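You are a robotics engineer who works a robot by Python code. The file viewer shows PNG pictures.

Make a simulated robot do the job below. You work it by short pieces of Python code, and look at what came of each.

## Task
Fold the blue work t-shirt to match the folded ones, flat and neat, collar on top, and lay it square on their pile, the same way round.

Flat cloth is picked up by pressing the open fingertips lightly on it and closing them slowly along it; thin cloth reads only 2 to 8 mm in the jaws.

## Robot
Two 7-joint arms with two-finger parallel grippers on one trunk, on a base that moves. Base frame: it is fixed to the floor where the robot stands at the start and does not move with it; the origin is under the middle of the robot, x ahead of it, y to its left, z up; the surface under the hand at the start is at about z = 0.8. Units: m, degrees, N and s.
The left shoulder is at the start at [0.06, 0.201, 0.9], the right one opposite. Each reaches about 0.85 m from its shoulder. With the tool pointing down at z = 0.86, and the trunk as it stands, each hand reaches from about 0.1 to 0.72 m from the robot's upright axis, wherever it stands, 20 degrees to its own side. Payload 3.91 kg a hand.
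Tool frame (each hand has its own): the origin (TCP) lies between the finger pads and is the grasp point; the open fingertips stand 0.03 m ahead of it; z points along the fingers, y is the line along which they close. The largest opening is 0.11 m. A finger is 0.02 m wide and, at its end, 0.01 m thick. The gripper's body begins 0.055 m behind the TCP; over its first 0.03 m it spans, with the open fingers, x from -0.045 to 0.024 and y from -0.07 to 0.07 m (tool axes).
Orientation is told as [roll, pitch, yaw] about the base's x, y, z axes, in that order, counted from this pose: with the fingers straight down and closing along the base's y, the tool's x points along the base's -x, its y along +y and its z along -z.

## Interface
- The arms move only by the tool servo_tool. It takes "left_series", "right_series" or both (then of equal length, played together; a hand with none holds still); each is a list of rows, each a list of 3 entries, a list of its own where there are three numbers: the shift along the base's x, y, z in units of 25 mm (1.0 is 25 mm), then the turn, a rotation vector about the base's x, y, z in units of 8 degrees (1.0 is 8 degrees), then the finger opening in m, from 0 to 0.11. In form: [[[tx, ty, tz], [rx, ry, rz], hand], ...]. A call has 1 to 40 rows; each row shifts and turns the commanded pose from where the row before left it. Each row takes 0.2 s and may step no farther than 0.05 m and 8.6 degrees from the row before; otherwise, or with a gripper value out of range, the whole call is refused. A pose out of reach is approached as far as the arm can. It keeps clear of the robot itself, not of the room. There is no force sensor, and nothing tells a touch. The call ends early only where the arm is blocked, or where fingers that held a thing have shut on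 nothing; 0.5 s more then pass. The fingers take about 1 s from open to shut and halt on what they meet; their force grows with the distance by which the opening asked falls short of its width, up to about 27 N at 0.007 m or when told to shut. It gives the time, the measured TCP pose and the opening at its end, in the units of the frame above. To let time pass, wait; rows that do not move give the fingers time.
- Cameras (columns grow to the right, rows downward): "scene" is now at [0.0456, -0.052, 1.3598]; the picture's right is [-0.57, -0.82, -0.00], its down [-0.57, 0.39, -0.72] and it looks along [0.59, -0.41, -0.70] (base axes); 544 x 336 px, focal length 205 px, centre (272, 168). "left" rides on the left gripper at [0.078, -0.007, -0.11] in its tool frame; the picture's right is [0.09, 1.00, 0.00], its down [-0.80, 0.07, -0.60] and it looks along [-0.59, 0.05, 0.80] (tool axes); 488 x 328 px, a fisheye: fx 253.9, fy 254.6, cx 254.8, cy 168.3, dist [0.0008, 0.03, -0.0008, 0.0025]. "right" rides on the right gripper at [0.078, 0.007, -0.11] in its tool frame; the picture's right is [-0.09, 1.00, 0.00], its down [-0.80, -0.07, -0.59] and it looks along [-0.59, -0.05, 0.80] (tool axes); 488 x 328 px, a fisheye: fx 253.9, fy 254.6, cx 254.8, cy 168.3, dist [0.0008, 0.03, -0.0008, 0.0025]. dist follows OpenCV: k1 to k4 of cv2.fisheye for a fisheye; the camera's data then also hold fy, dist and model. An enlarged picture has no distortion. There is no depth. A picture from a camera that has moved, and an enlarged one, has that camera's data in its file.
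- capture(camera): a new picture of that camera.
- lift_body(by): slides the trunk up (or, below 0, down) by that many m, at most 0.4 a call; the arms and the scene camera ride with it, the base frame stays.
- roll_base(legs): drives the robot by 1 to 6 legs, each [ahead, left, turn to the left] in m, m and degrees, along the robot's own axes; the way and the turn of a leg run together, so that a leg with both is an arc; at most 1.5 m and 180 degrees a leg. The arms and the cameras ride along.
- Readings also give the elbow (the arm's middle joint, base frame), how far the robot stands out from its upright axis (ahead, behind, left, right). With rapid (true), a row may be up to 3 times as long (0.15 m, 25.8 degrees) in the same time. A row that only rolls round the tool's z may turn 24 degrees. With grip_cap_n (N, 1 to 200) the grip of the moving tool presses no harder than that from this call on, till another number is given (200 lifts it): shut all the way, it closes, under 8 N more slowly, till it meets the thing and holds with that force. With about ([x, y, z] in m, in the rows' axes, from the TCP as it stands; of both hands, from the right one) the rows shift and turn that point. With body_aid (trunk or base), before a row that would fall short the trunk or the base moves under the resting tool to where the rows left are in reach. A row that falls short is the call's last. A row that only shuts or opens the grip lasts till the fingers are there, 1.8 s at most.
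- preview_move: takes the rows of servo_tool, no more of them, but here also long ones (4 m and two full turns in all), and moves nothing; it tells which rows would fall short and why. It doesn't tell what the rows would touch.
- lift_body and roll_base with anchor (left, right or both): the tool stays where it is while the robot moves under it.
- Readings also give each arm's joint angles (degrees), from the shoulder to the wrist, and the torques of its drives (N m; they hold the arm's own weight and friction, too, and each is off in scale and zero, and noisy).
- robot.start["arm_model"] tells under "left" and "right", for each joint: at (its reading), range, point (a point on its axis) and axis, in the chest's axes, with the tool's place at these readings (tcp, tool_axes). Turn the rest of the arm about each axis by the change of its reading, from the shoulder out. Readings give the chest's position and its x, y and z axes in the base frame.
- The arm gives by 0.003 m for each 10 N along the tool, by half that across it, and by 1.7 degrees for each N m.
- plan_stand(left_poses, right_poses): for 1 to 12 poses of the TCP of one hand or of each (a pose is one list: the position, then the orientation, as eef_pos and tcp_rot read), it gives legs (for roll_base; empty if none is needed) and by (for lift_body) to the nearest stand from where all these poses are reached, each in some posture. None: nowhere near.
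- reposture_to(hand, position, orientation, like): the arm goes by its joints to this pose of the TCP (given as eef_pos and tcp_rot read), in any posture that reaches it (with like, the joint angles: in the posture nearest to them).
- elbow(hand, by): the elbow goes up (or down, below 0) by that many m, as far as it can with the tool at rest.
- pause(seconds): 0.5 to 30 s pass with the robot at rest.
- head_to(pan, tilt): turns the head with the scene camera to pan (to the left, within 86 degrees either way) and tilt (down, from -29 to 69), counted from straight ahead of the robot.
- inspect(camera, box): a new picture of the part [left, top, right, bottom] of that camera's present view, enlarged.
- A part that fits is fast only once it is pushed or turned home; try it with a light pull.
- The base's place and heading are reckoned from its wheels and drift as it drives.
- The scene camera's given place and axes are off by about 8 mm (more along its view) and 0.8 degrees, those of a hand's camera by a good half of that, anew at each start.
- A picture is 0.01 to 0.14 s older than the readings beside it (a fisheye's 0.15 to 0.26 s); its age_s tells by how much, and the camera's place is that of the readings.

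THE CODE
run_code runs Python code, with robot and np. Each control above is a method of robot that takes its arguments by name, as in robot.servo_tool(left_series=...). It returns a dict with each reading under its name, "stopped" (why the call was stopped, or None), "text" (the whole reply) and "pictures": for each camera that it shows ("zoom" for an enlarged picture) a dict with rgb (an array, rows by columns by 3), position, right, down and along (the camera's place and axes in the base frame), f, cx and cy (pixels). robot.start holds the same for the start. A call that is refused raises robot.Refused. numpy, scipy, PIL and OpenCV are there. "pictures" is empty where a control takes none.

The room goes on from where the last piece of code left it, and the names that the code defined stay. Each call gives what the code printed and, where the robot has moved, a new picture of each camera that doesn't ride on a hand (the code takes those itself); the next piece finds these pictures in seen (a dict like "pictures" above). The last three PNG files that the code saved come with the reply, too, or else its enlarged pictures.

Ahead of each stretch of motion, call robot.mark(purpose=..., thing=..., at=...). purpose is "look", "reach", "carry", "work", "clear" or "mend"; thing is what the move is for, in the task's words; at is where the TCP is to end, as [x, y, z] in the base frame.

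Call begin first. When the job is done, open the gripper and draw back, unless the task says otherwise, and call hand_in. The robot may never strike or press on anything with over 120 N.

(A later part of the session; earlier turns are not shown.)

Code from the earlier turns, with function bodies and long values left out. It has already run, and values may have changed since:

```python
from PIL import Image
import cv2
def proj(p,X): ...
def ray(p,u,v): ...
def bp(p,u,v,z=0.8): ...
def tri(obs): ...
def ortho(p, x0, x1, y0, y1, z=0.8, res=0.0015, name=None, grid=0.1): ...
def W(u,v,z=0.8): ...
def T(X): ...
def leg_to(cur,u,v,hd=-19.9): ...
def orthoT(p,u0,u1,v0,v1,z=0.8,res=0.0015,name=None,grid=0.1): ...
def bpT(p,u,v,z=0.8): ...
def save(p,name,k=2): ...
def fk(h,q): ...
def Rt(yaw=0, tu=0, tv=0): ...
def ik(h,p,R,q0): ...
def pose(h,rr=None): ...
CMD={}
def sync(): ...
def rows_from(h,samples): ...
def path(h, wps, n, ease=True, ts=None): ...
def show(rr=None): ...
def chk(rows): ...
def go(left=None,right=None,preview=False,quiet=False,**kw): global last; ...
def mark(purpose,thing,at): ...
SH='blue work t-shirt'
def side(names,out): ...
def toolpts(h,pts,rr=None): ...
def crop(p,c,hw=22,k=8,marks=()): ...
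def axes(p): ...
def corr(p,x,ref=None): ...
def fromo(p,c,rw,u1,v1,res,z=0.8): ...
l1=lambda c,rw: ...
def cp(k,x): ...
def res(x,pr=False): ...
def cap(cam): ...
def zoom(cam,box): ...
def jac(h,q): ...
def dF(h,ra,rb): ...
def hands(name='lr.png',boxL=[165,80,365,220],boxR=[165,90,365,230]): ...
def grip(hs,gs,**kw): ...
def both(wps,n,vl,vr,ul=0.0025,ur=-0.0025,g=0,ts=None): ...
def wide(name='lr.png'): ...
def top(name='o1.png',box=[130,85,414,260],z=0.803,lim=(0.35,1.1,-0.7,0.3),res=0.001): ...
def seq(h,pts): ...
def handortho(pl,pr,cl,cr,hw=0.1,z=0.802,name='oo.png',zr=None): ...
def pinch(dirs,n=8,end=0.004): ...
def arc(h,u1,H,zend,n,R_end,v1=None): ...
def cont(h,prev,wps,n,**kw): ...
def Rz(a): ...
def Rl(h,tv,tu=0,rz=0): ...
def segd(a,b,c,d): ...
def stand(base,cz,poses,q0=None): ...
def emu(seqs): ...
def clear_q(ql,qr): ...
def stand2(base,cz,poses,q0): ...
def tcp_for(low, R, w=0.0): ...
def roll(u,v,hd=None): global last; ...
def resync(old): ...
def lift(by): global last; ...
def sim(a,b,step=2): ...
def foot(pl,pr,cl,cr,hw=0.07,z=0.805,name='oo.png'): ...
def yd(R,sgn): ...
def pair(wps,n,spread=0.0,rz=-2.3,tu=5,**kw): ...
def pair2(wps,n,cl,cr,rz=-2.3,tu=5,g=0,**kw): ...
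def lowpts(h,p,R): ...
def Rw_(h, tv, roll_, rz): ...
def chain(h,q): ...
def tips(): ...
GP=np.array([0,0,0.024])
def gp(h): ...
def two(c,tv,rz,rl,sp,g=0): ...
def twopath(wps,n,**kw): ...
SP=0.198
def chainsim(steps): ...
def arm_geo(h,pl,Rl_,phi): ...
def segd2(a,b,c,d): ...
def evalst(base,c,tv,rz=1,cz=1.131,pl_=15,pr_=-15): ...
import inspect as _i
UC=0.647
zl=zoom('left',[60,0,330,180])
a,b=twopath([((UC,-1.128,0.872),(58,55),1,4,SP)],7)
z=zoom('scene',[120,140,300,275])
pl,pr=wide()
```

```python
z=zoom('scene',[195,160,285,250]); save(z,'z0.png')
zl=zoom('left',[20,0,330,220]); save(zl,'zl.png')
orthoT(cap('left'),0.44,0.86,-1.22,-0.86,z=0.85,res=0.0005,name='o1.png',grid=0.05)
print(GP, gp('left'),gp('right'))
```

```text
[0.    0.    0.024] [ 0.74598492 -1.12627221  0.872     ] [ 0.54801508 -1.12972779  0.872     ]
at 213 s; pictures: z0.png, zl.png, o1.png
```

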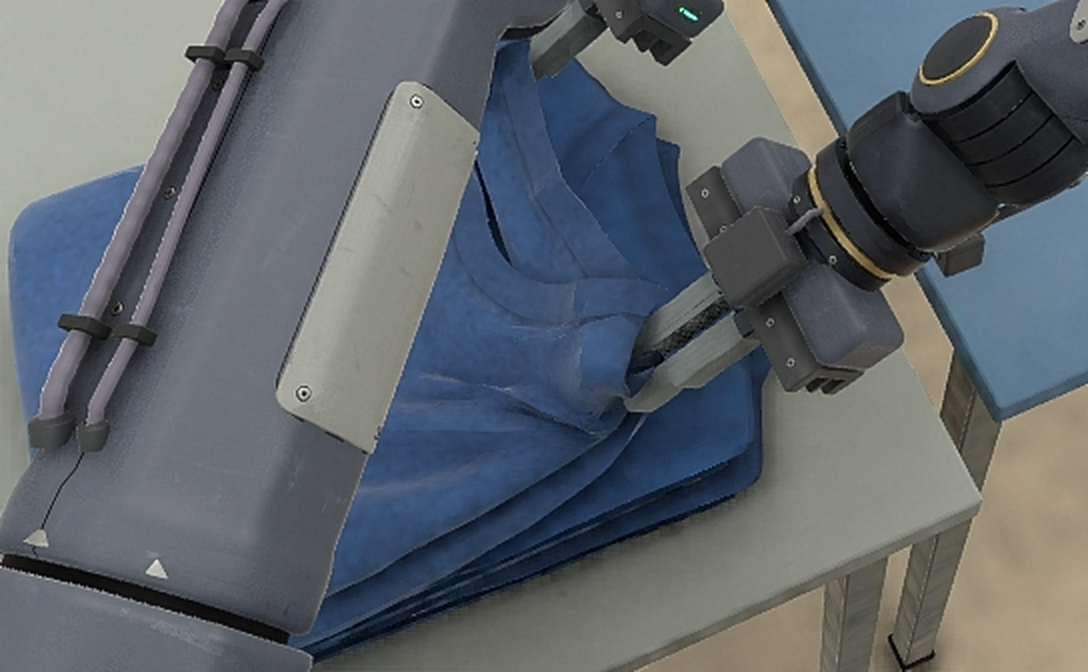

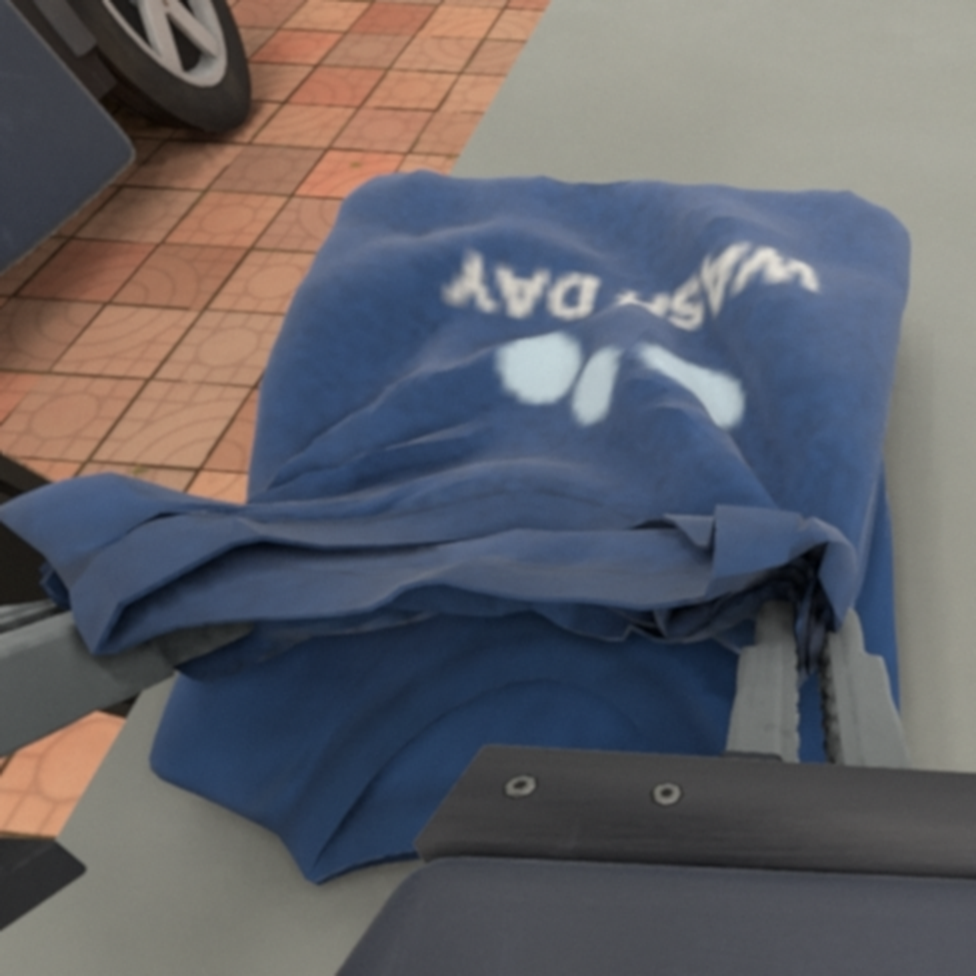

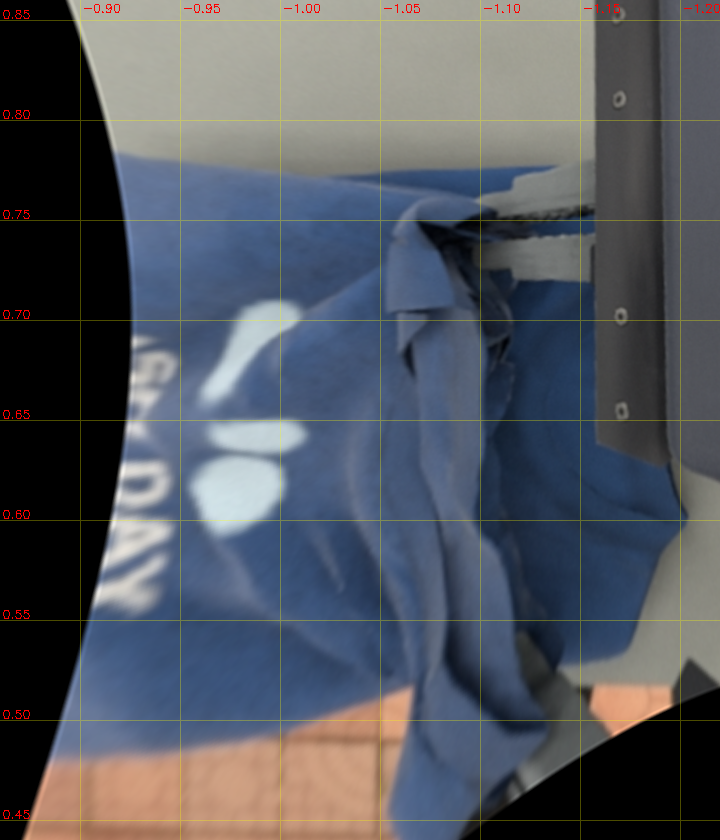

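```python
import copy
C0=copy.deepcopy(CMD)
a1,b1=twopath([((UC,-1.135,0.860),(58,55),1,4,SP+0.008)],3,ease=False)
def rel(h,start,sg):
    p,R,g=start
    out=yd(R,sg); ax=R[:,2]
    rows=[]
    for g in (0.014,0.024,0.034): rows.append((p+out*(g-0.008)/2,R,g))
    p1=rows[-1][0]
    rows.append((p1,R,0.036))
    for k,(d,o) in enumerate(((0.006,0.003),(0.016,0.007),(0.030,0.011),(0.046,0.014),(0.062,0.016),(0.076,0.017),(0.084,0.017))):
        rows.append((p1-ax*d+out*o,R,0.036))
    return rows
a2=rel('left',a1[-1],1); b2=rel('right',b1[-1],-1)
print(yd(a1[-1][1],1),yd(b1[-1][1],-1))
print(a2[-1][0],b2[-1][0])
print(sim(a1+a2,b1+b2))
print(robot.preview_move(left_series=rows_from('left',a1+a2),right_series=rows_from('right',b1+b2))['text'])
```

```text
[ 0.99741212  0.01740989 -0.06975647] [-0.99741212 -0.01740989 -0.06975647]
[ 0.78549677 -1.22418568  0.91499917] [ 0.51131682 -1.22585026  0.91970266]
[(0.084, 0.0), (0.086, 0.0), (0.095, 0.0), (0.1, 0.0), (0.097, 0.0), (0.071, 10.0), (0.074, 23.8), (0.074, 27.3)] [-24. 103. -58.  12.  -0. 114. -53.] [  20.   56.   22.  111.   18.   40. -134.]
None
left hand would fall short: row 11, 12, 13, 14 (row 11: joint 6 at its end (1 is at the shoulder); short by 0.015 m and 0.0 degrees; no clear posture reaches the last pose from here; it does with the base 0.1 m ahead and 0.0 to the left; it does with the tool turned by [-7.0, -15.0, -25.0] degrees about the base axes; with body_aid the robot looks for a place from which the rows are in reach)
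at 217 s; pictures: scene
```

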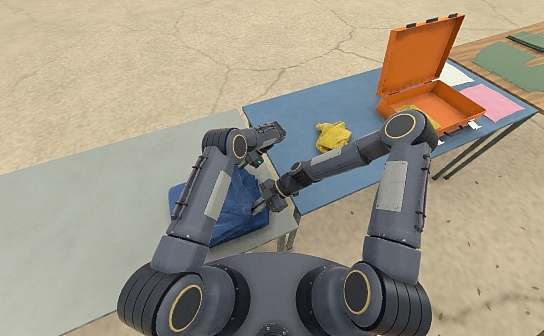

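```python
def rel(h,start,sg,tv0,tv1):
    p,R,g=start
    out=yd(R,sg); ax=R[:,2]; G0=p+R@GP
    rows=[]
    for g in (0.014,0.024,0.034): rows.append((p+out*(g-0.008)/2,R,g))
    G1=G0+out*0.013
    rows.append((G1-R@GP,R,0.036))
    for k,(d,o) in enumerate(((0.006,0.003),(0.016,0.007),(0.030,0.011),(0.046,0.013),(0.062,0.014),(0.076,0.014),(0.084,0.014))):
        Rk=Rw_(h,tv0+(tv1-tv0)*d/0.084,-sg*4,1)
        rows.append((G1-ax*d+out*o-Rk@GP,Rk,0.036))
    return rows
a1,b1=twopath([((UC,-1.135,0.860),(55,55),1,4,SP+0.008)],3,ease=False)
for t1 in (42,36):
    a2=rel('left',a1[-1],1,55,t1); b2=rel('right',b1[-1],-1,55,48)
    print(a2[-1][0],b2[-1][0])
    print(sim(a1+a2,b1+b2))
    print(robot.preview_move(left_series=rows_from('left',a1+a2),right_series=rows_from('right',b1+b2))['text'])
```

```text
[ 0.78299992 -1.21750695  0.92397166] [ 0.51411727 -1.22397692  0.92219965]
[(0.086, 0.0), (0.094, 0.0), (0.104, 0.0), (0.11, 0.0), (0.119, 0.0), (0.125, 0.0), (0.124, 0.0), (0.123, 0.0)] [-17.  94.   5.  15. -49. 112. -44.] [  14.   52.   19.  113.   17.   36. -130.]
None
every row is in reach
[ 0.78307612 -1.21555303  0.92554874] [ 0.51411727 -1.22397692  0.92219965]
[(0.086, 0.0), (0.094, 0.0), (0.104, 0.0), (0.11, 0.0), (0.123, 0.0), (0.139, 0.0), (0.15, 0.0), (0.153, 0.0)] [-15.  87.   7.  28. -47. 104. -38.] [  14.   52.   19.  113.   17.   36. -130.]
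None
every row is in reach
at 219 s; pictures: scene
```

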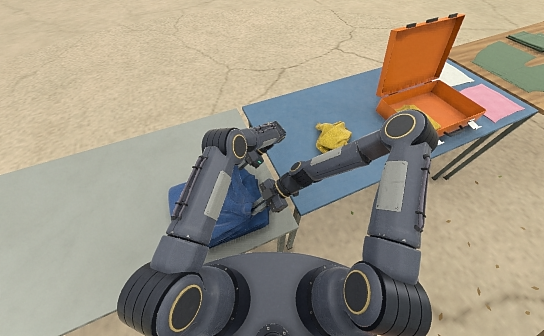

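```python
go(a1,b1,quiet=True)
mark('clear',SH,(UC,-1.22,0.925))
go(a2,b2)
z=zoom('scene',[150,150,300,265]); save(z,'z0.png')
zl=zoom('left',[20,0,330,220]); save(zl,'zl.png')
pl,pr=wide()
```

```text
left [ 0.7816 -1.2128  0.9272] cmd [ 0.7831 -1.2156  0.9255] rot err 0.5 w 0.0367 q [-15.0, 84.7, 7.0, 31.3, -46.0, 103.4, -37.1] tq [-8.51, -14.47, 1.97, -6.27, -0.15, 0.24, -0.03]
right [ 0.5121 -1.2215  0.9252] cmd [ 0.5141 -1.224   0.9222] rot err 0.5 w 0.0367 q [14.0, 51.2, 19.3, 114.2, 17.9, 35.4, -130.3] tq [-4.25, -12.84, 3.94, -1.23, 0.42, 0.5, 0.03]
stopped None clock 224.4 base [-0.1616, -1.0607, -45.1] chest [-0.1616, -1.0616, 1.1312]
at 224 s; pictures: scene, z0.png, zl.png, lr.png
```

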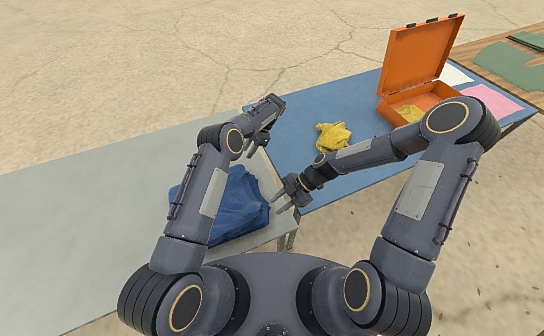

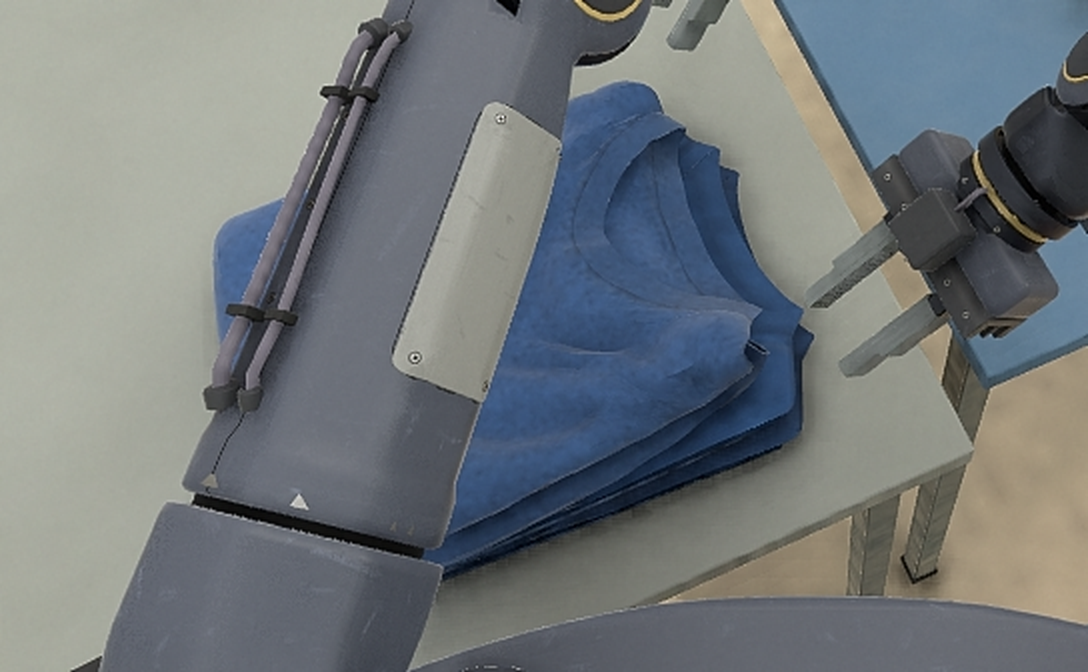

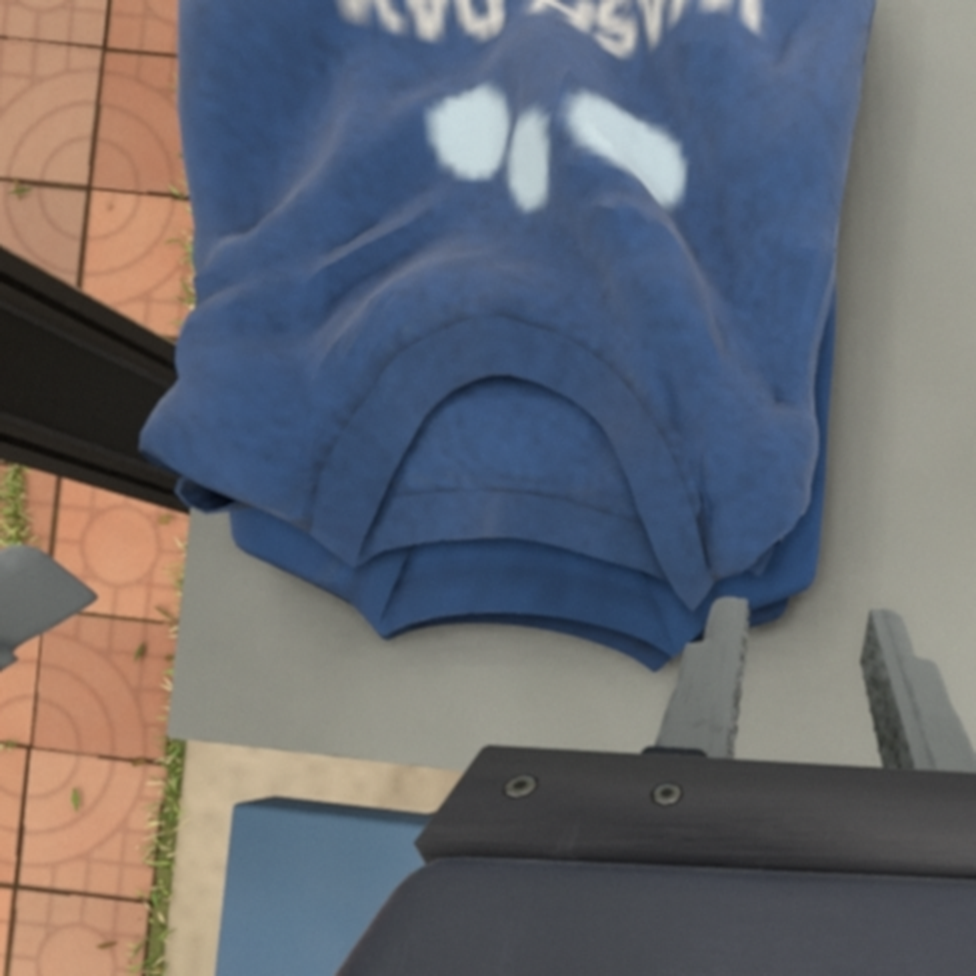

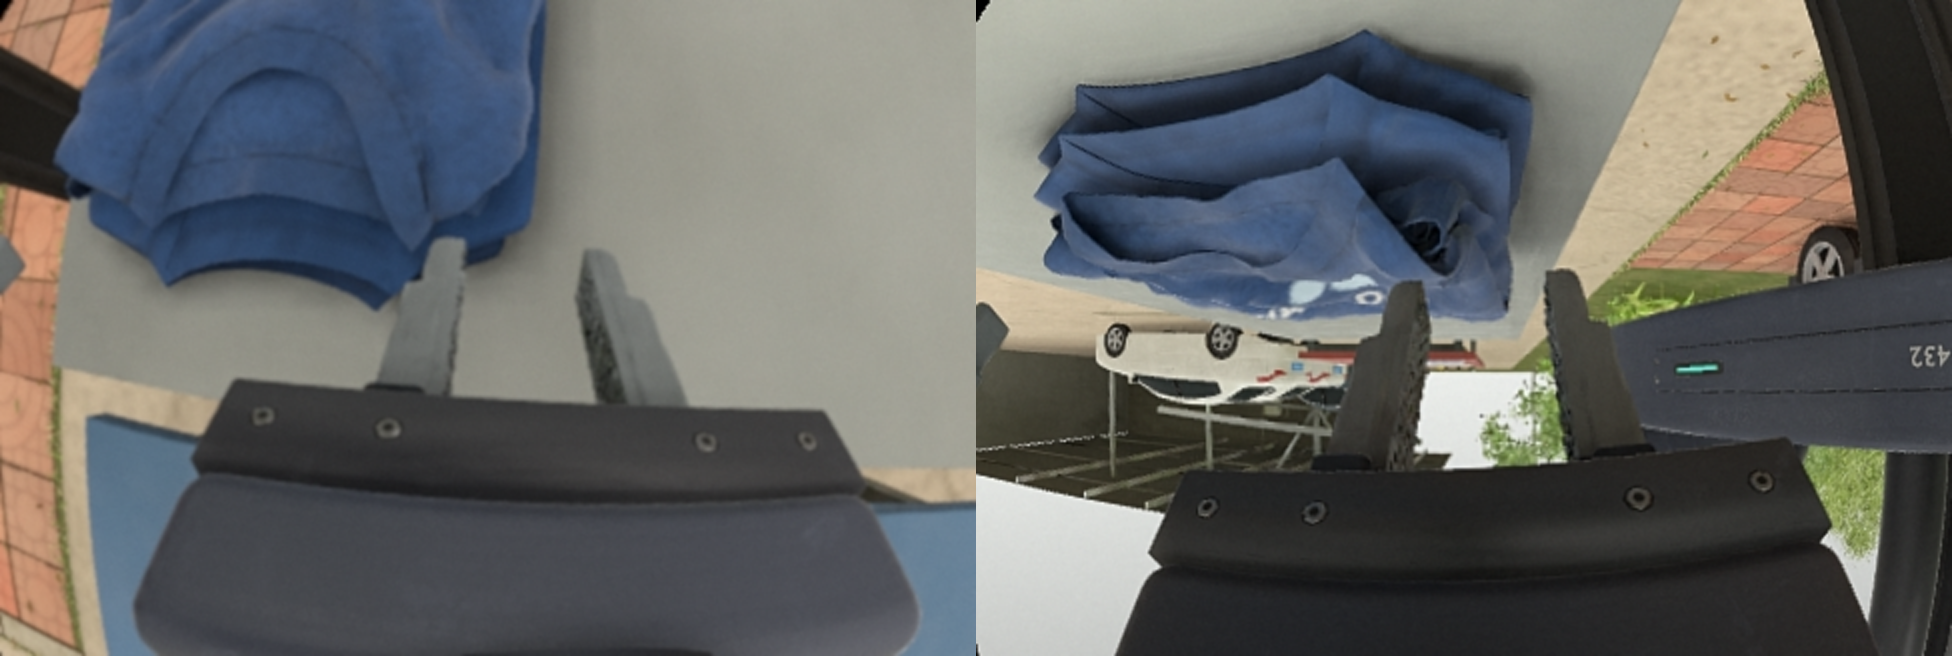

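```python
zr=zoom('right',[10,0,290,180]); save(zr,'zr.png')
zs=zoom('scene',[195,155,285,250]); save(zs,'z0.png')
zs2=zoom('scene',[150,150,300,265])
orthoT(zs2,0.44,0.86,-1.26,-0.80,z=0.845,res=0.0005,name='o0.png',grid=0.05)
print(T(zr['position']),T(zs['position']),T(zl['position']))
print(zr['rgb'].shape,zs['rgb'].shape,zl['rgb'].shape)
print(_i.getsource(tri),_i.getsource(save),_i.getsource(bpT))
```

```text
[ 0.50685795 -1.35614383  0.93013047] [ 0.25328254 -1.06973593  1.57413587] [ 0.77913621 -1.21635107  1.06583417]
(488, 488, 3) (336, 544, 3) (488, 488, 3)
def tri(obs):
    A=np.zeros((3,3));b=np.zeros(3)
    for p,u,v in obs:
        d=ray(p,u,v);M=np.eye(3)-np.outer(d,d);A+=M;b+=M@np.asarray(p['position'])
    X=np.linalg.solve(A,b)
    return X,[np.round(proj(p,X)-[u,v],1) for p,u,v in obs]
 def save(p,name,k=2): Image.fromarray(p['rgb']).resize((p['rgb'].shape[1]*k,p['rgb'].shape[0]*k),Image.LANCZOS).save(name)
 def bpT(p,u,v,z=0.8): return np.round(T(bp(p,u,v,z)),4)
at 224 s; pictures: zr.png, z0.png, o0.png
```

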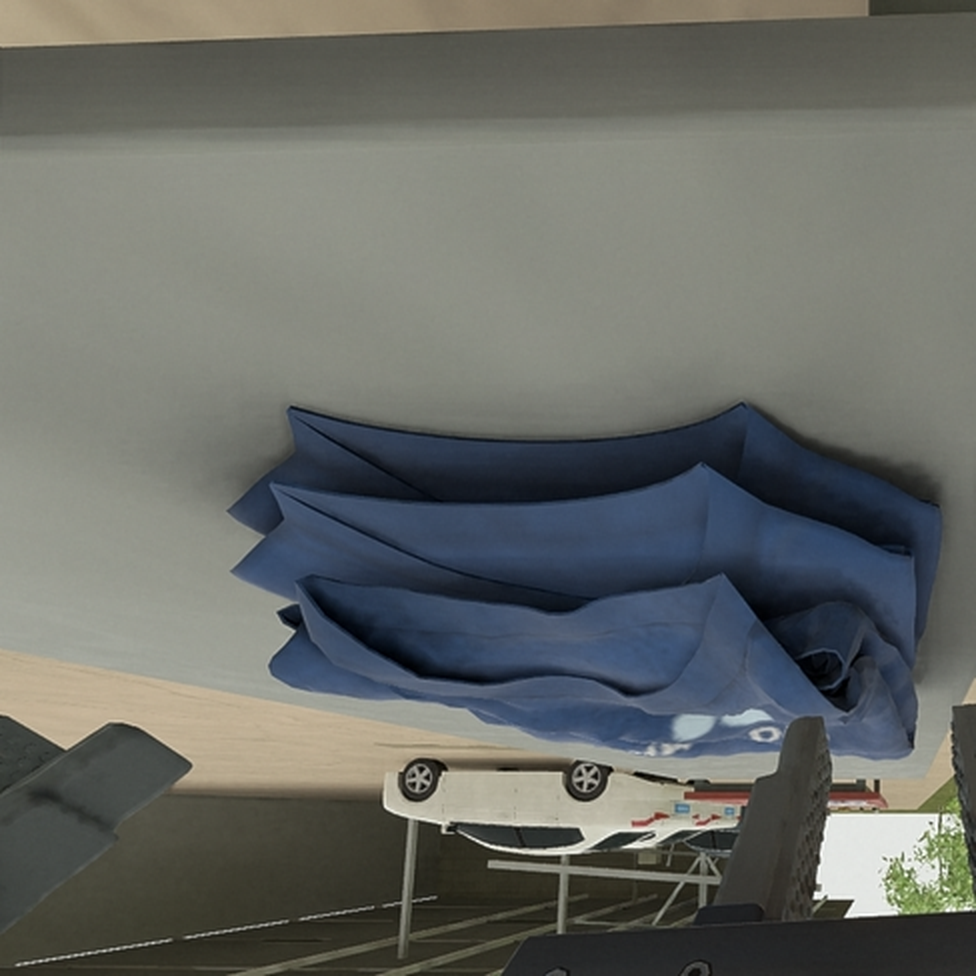

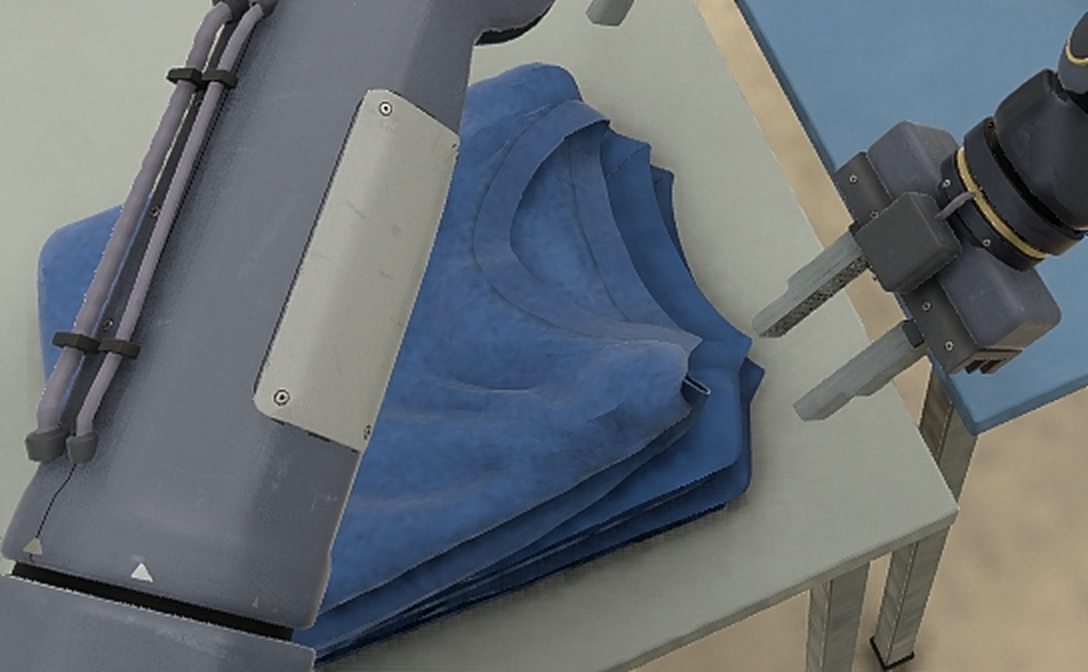

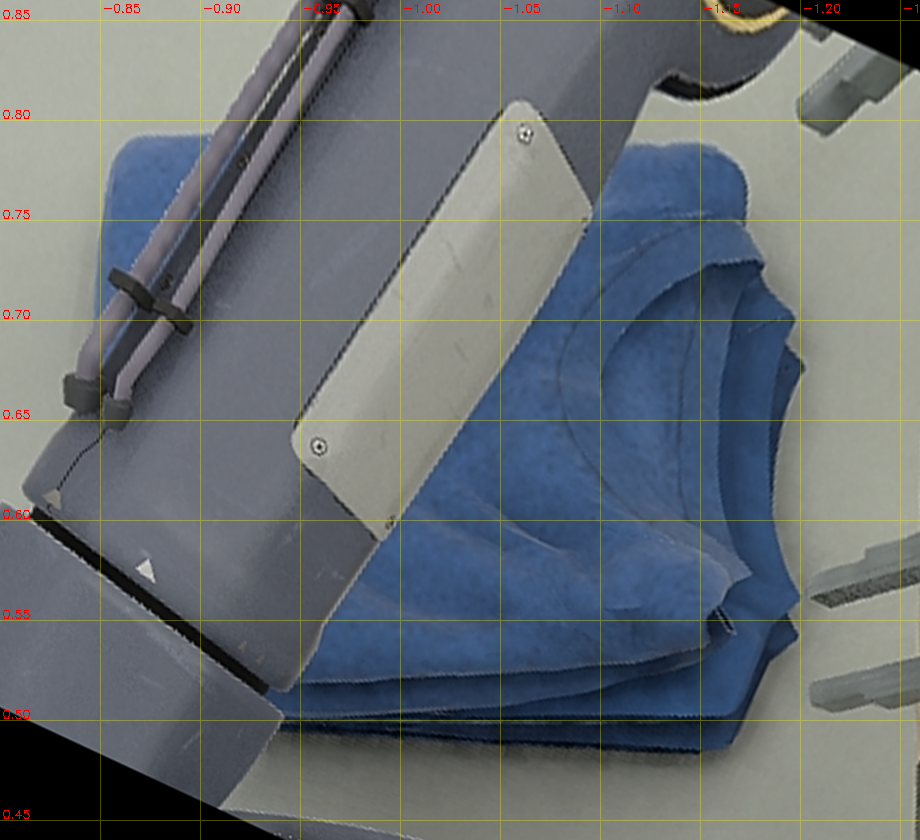

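```python
def t3(name,obs):
    X,r=tri([(p,x/2,y/2) for p,x,y in obs]); print(name,np.round(T(X),4),r)
t3('near collar',[(zr,722,574),(zs,702,340),(zl,358,565)])
t3('far collar',[(zr,300,577),(zs,610,121),(zl,698,610)])
t3('pile near collar',[(zr,703,464),(zs,752,340),(zl,385,638)])
t3('pile far collar',[(zr,272,484),(zs,650,143),(zl,657,670)])
t3('arch',[(zr,848,710),(zs,688,360),(zl,140,440)])
t3('front neck low',[(zr,520,683),(zs,511,240),(zl,500,377)])
t3('near circle',[(zr,743,717),(zl,465,135)])
t3('mid circle',[(zr,698,722),(zl,530,160)])
t3('pile near shoulder',[(zr,915,556),(zs,740,462),(zl,237,545)])
zr2=zoom('right',[130,95,290,175]); 
Image.fromarray(zr2['rgb'][::-1,::-1]).resize((1300,1300),Image.LANCZOS).save('zr2.png')
zl2=zoom('left',[10,40,130,160]); save(zl2,'zl2.png')
zl3=zoom('left',[130,0,290,140]); save(zl3,'zl3.png')
```

```text
near collar [ 0.5754 -1.1752  0.8396] [array([-1.8, -3.1]), array([-1.4, -0.4]), array([-3.4, -0.6])]
far collar [ 0.7296 -1.1815  0.8408] [array([-5.9, -2.2]), array([-1.4,  0.1]), array([-2.3, -1.3])]
pile near collar [ 0.5723 -1.2045  0.818 ] [array([-3.8, -4.6]), array([-0.7, -0.1]), array([-3.3, -1.7])]
pile far collar [ 0.7119 -1.205   0.8235] [array([-6.,  0.]), array([3.1, 1. ]), array([ 1.2, -5. ])]
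arch [ 0.5389 -1.1524  0.8892] [array([-9.7,  2.9]), array([-2.9,  7.9]), array([-5. ,  6.5])]
front neck low [ 0.6689 -1.1115  0.8704] [array([26.3,  6.9]), array([  6.7, -10.2]), array([18.1, 10.6])]
near circle [ 0.6226 -0.9998  0.8581] [array([-0.4, -0.5]), array([-1. , -1.3])]
mid circle [ 0.6509 -1.01    0.8619] [array([-1.3, -1.4]), array([-2.7, -3.6])]
pile near shoulder [ 0.5066 -1.1678  0.8295] [array([-2.4, -4.6]), array([-0.7, -0.3]), array([-5.5, -2.1])]
at 224 s; pictures: zr2.png, zl2.png, zl3.png
```

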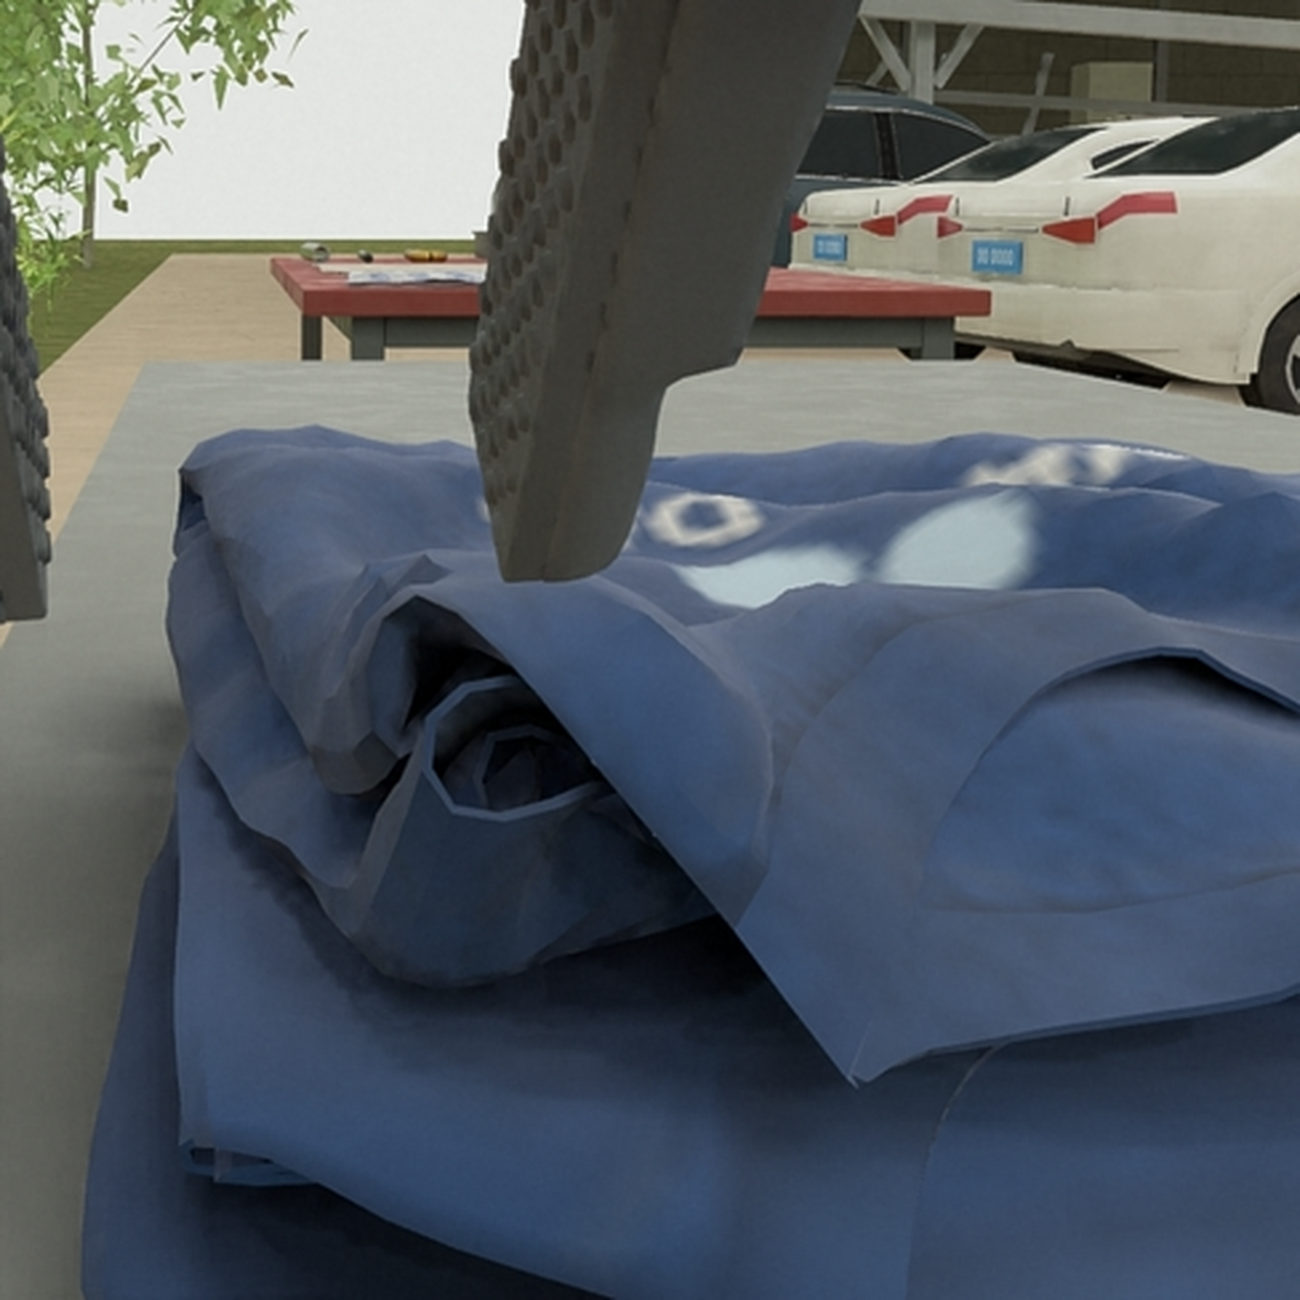

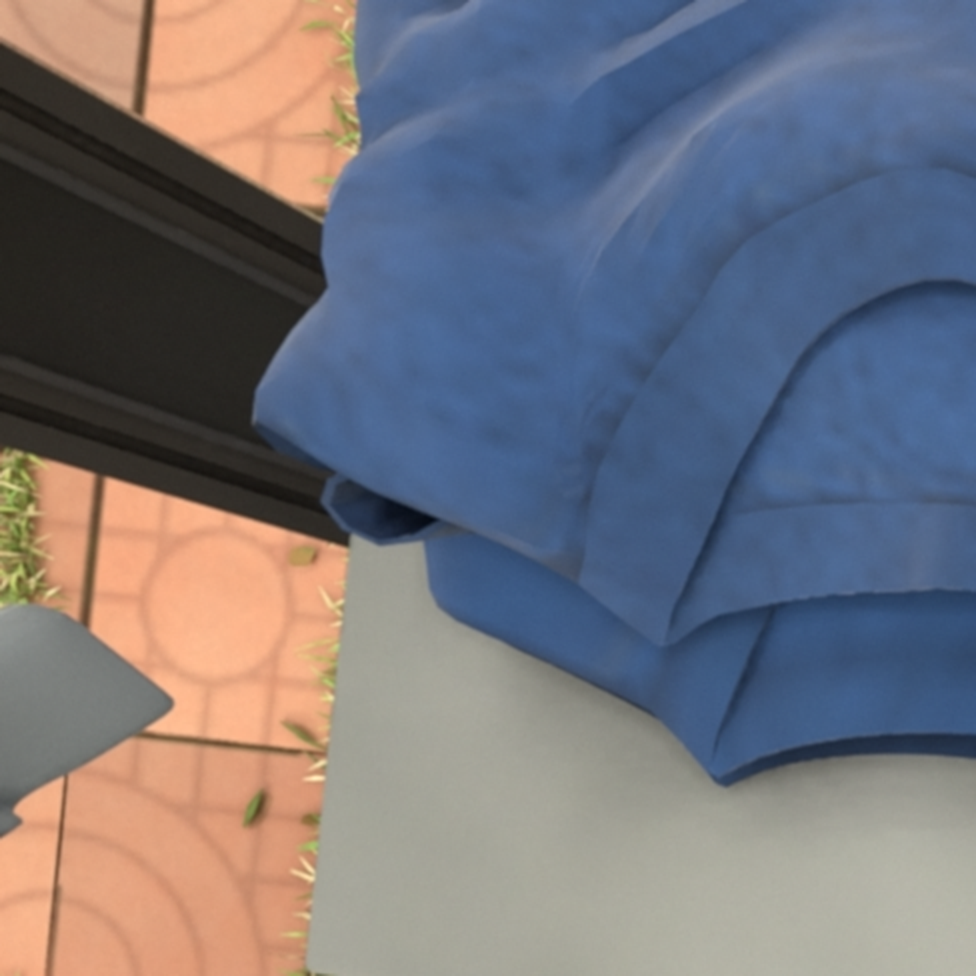

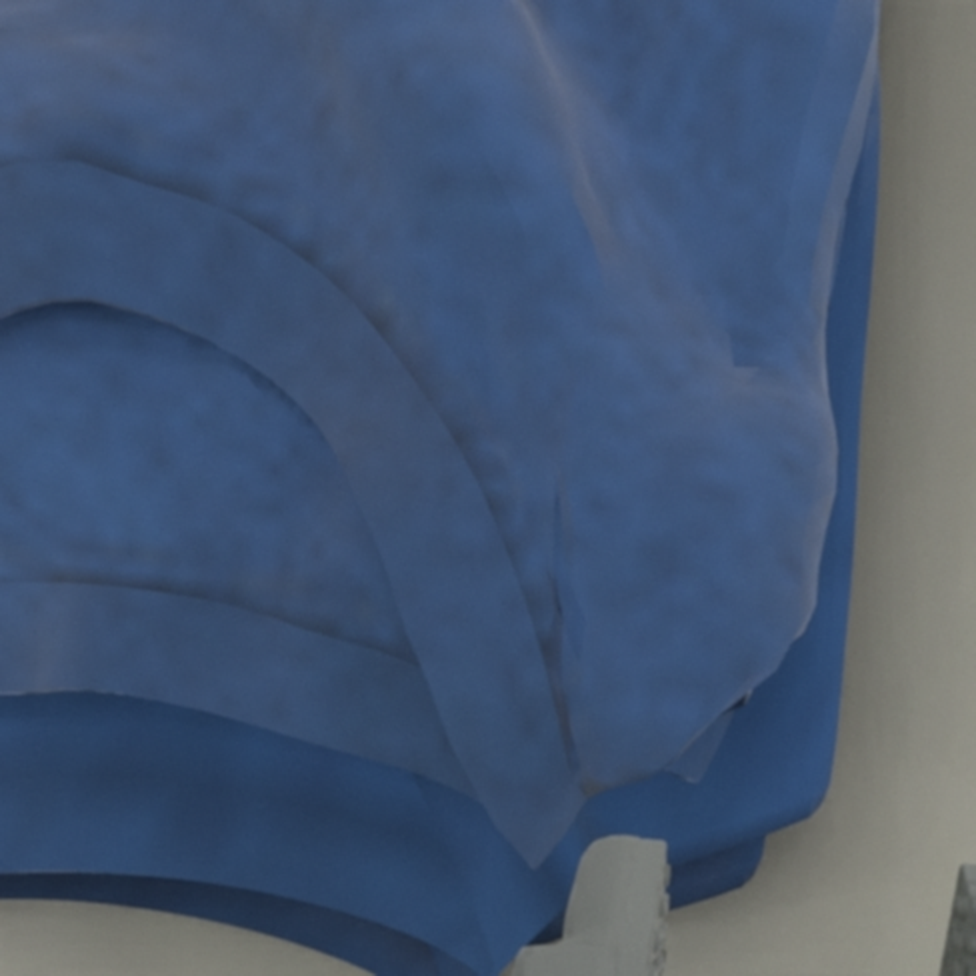

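```python
zr3=zoom('right',[20,75,130,160]); 
Image.fromarray(zr3['rgb'][::-1,::-1]).resize((1100,1100),Image.LANCZOS).save('zr3.png')
zr4=zoom('right',[20,60,280,170]); 
im=cv2.resize(zr4['rgb'],None,fx=3,fy=3,interpolation=cv2.INTER_CUBIC).copy()
for v,col in ((-1.15,(255,0,0)),(-1.0,(0,255,0))):
  for zz in (0.83,0.85,0.87,0.89):
    pts=np.array([proj(zr4,W(u,v,zz)) for u in np.linspace(0.5,0.79,8)])*3
    cv2.polylines(im,[pts.astype(np.int32)],False,col,1)
Image.fromarray(im[::-1,::-1][300:1150]).save('zr4.png')
zs3=zoom('scene',[232,180,282,230]); save(zs3,'zs3.png')
```

```text
at 224 s; pictures: zr3.png, zr4.png, zs3.png
```

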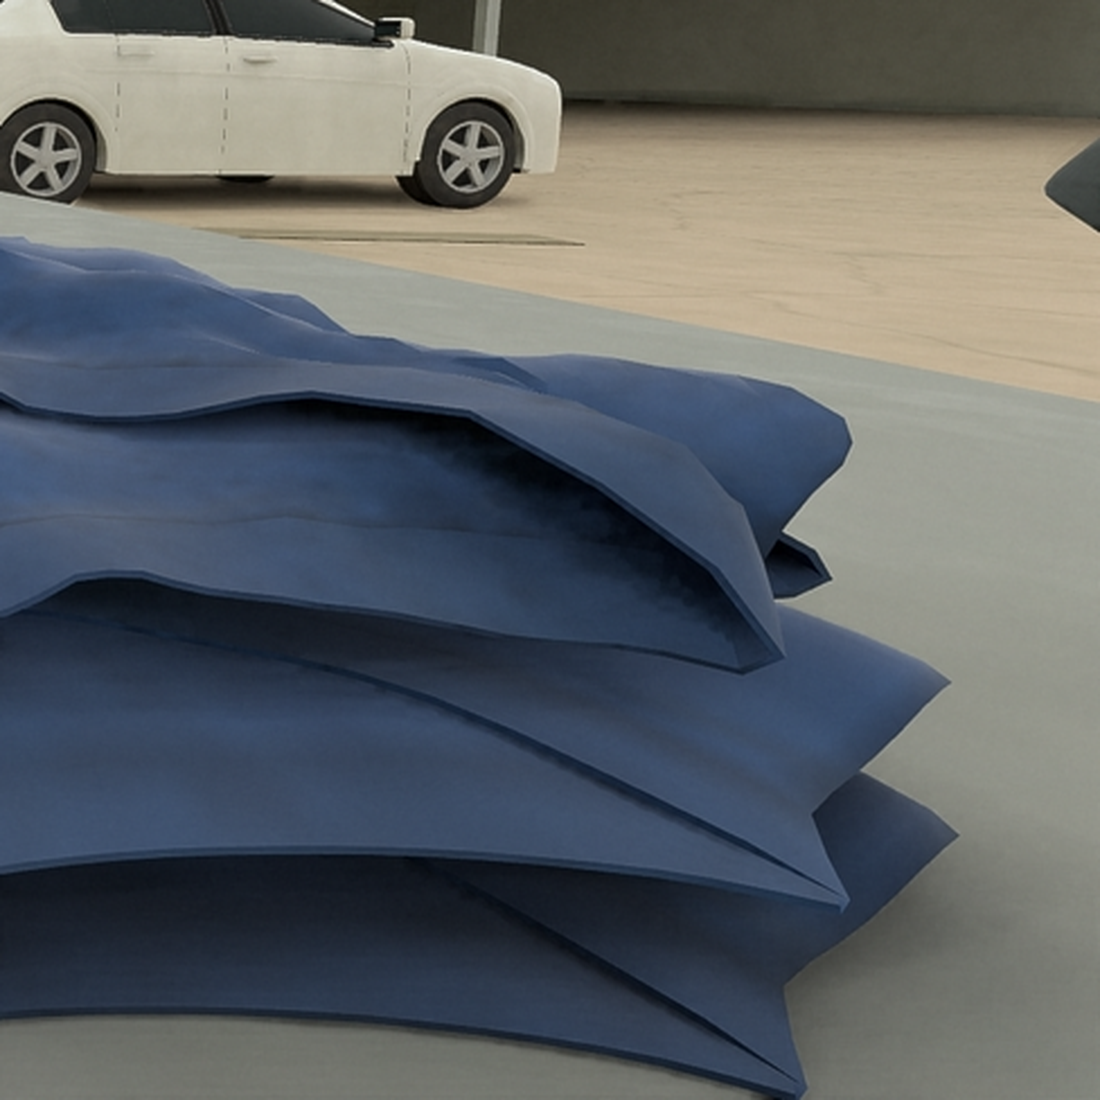

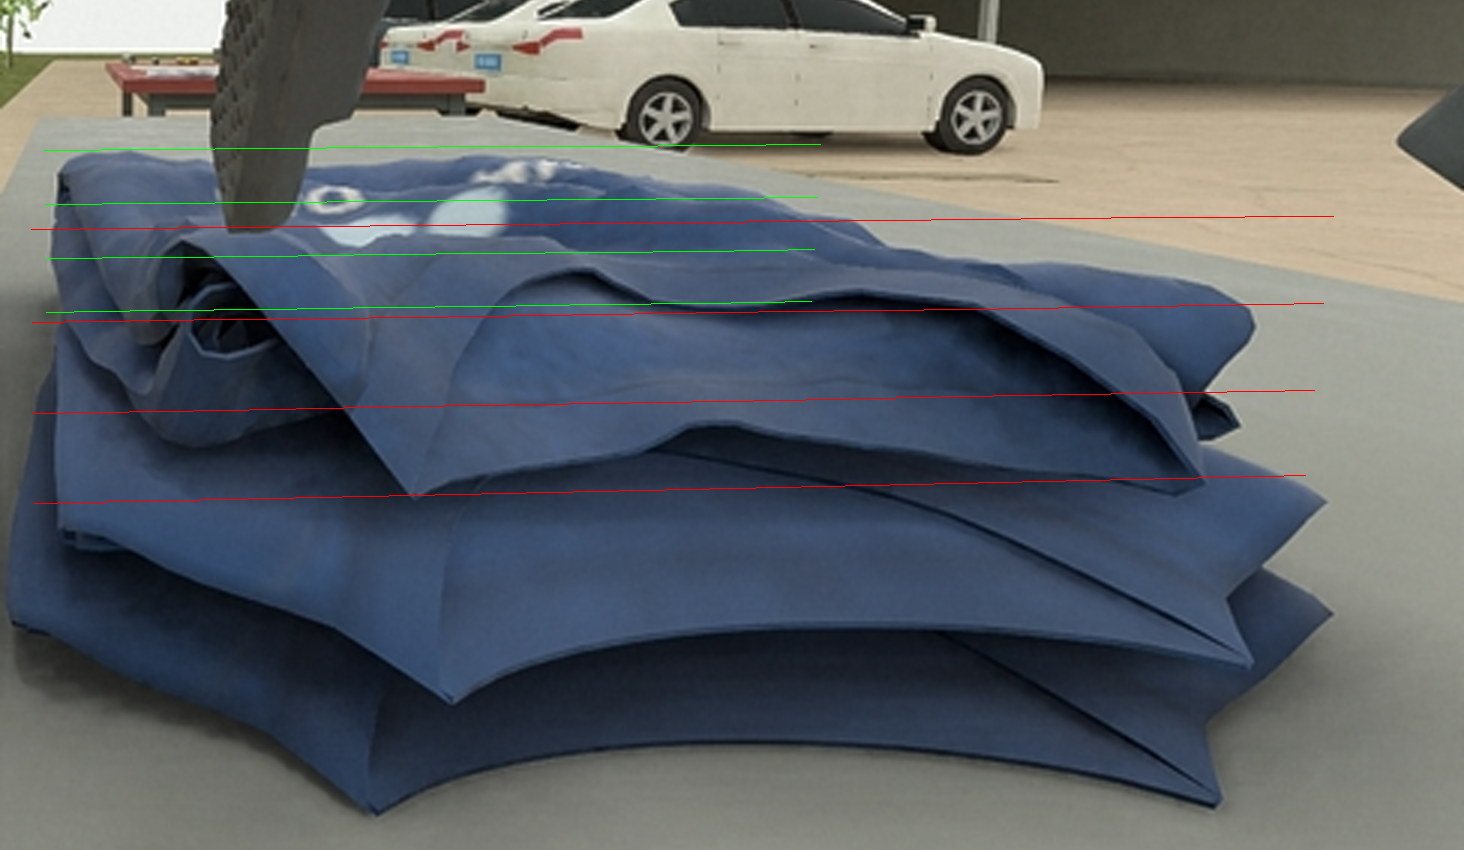

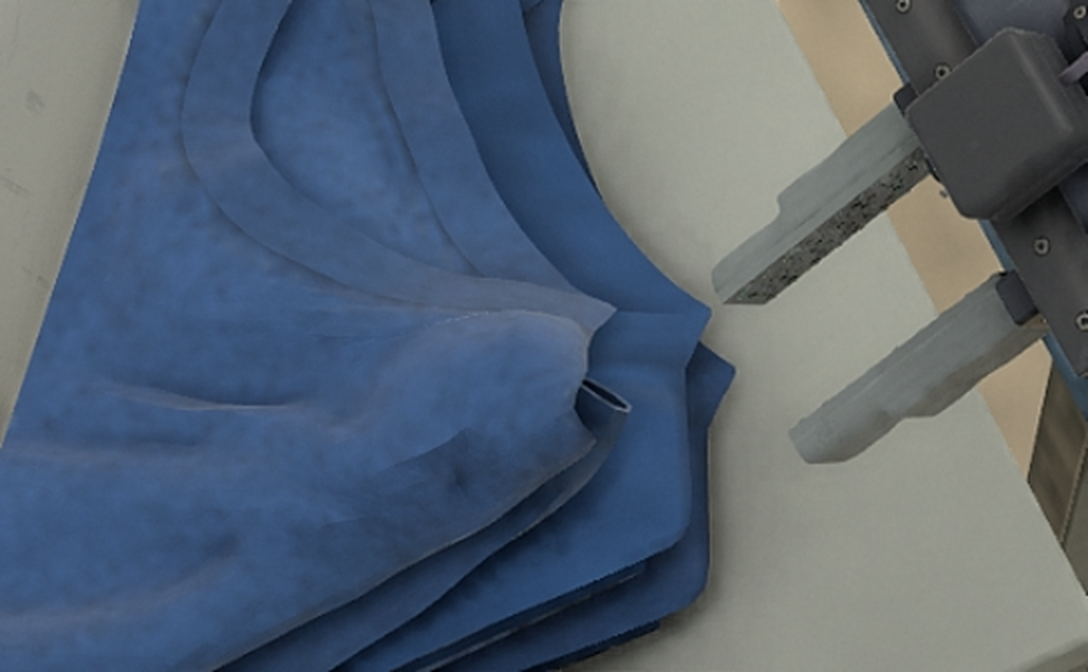

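```python
def t3r(name,obs):
    X,r=tri(obs); print(name,np.round(T(X),4),r); return T(X)
f3=lambda x,y:((1100-x)/1100*488-0.5,(1100-y)/1100*488-0.5)
f2=lambda x,y:((1300-x)/1300*488-0.5,(1300-y)/1300*488-0.5)
t3r('far corner',[(zr3,*f3(850,440)),(zl3,405,312)])
t3r('far tube',[(zr3,*f3(830,578)),(zl3,347.5,390)])
t3r('near tube low end',[(zr2,*f2(455,815)),(zl2,175,267),(zs3,314,205)])
t3r('near arch',[(zr2,*f2(420,590)),(zl2,127,212),(zs3,289,190)])
t3r('near tip',[(zr2,*f2(400,752)),(zs3,298,221)])
t3r('near collar base',[(zr2,*f2(738,922)),(zl2,290,290),(zs3,297,170)])
t3r('near collar pt',[(zr2,*f2(857,1085)),(zl2,333,322),(zs3,308,155)])
t3r('pile sh',[(zr2,*f2(185,1140)),(zs3,342,268)])
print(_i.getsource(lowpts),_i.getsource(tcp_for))
```

```text
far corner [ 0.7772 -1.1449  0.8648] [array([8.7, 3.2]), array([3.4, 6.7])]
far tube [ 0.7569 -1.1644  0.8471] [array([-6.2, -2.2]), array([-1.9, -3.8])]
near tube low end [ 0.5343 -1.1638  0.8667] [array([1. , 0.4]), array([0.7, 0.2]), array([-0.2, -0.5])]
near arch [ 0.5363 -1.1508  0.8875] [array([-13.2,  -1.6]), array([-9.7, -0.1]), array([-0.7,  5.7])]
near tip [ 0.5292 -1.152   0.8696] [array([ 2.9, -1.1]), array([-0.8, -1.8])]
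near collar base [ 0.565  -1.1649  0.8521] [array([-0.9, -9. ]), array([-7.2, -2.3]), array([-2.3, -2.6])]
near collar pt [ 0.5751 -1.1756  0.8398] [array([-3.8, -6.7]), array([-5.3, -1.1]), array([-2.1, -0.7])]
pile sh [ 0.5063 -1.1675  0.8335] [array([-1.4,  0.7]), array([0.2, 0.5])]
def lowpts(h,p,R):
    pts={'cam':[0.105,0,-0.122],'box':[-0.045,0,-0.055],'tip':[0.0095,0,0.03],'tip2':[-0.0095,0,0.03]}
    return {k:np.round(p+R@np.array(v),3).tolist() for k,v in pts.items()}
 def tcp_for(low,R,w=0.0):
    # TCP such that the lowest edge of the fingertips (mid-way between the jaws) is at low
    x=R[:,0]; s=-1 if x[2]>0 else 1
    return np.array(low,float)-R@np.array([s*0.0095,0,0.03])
at 224 s; pictures: none, as the robot has not moved
```

```python
RL=Rw_('left',38,-4,1); RR=Rw_('right',48,4,1)
def PL(h,low,R,g=0.0): return (tcp_for(low,R),R,g)
a=path('left',[PL('left',(0.757,-1.134,0.903),RL),PL('left',(0.756,-1.130,0.876),RL),PL('left',(0.765,-1.141,0.839),RL)],11,ts=[0,0.45,0.68,1])
b=path('right',[PL('right',(0.546,-1.141,0.906),RR),PL('right',(0.542,-1.139,0.883),RR),PL('right',(0.523,-1.149,0.839),RR)],11,ts=[0,0.45,0.64,1])
for r in b: print(np.round(r[0]+r[1]@np.array([0.0095,0,0.03]),3),round(float(r[2]),3))
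print(lowpts('right',b[-1][0],b[-1][1]),lowpts('left',a[-1][0],a[-1][1]))
print(sim(a,b))
print(robot.preview_move(left_series=rows_from('left',a),right_series=rows_from('right',b))['text'])
```

```text
[ 0.52  -1.199  0.898] 0.033
[ 0.529 -1.183  0.901] 0.027
[ 0.538 -1.162  0.905] 0.018
[ 0.544 -1.148  0.906] 0.009
[ 0.546 -1.141  0.906] 0.0
[ 0.544 -1.139  0.896] 0.0
[ 0.541 -1.139  0.88 ] 0.0
[ 0.537 -1.141  0.866] 0.0
[ 0.531 -1.144  0.853] 0.0
[ 0.526 -1.147  0.844] 0.0
[ 0.523 -1.149  0.839] 0.0
{'cam': [0.524, -1.326, 0.87], 'box': [0.517, -1.176, 0.936], 'tip': [0.523, -1.149, 0.839], 'tip2': [0.522, -1.136, 0.853]} {'cam': [0.778, -1.144, 1.029], 'box': [0.77, -1.221, 0.884], 'tip': [0.766, -1.126, 0.851], 'tip2': [0.765, -1.141, 0.839]}
[(0.152, 0.0), (0.137, 0.0), (0.123, 0.0), (0.127, 0.0), (0.142, 0.0), (0.154, 0.0), (0.154, 0.0)] [-10.  81.   5.  51. -48.  91. -30.] [  10.   65.   20.  112.   18.   23. -131.]
None
every row is in reach
at 224 s; pictures: scene
```

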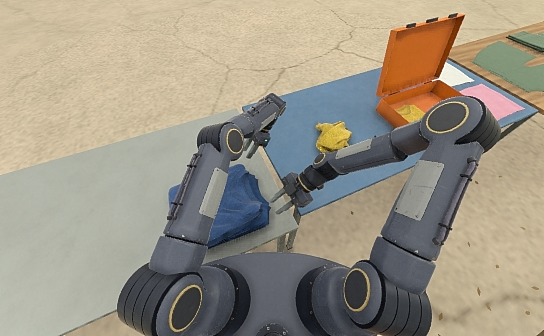

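```python
mark('work',SH,(0.645,-1.155,0.862))
go(a,b)
zs3=zoom('scene',[215,160,285,230]); save(zs3,'zs3.png')
zr4=zoom('right',[60,80,340,240]); Image.fromarray(zr4['rgb'][::-1,::-1]).resize((1100,1100),Image.LANCZOS).save('zr4.png')
zl=zoom('left',[20,0,330,220]); save(zl,'zl.png')
```

```text
left [ 0.7656 -1.1507  0.871 ] cmd [ 0.7672 -1.1519  0.8684] rot err 0.5 w 0.0 q [-8.8, 79.4, 7.1, 52.9, -49.3, 91.0, -28.7] tq [-8.83, -13.27, 3.2, -5.72, -0.09, 0.3, -0.05]
right [ 0.5196 -1.1624  0.8694] cmd [ 0.5214 -1.165   0.8661] rot err 0.4 w 0.0 q [9.5, 64.2, 20.1, 112.5, 19.0, 23.0, -131.0] tq [-4.51, -13.97, 4.27, -0.03, 0.24, 0.48, 0.07]
stopped None clock 227.7 base [-0.1616, -1.0607, -45.1] chest [-0.1614, -1.0614, 1.1309]
at 228 s; pictures: scene, zs3.png, zr4.png, zl.png
```

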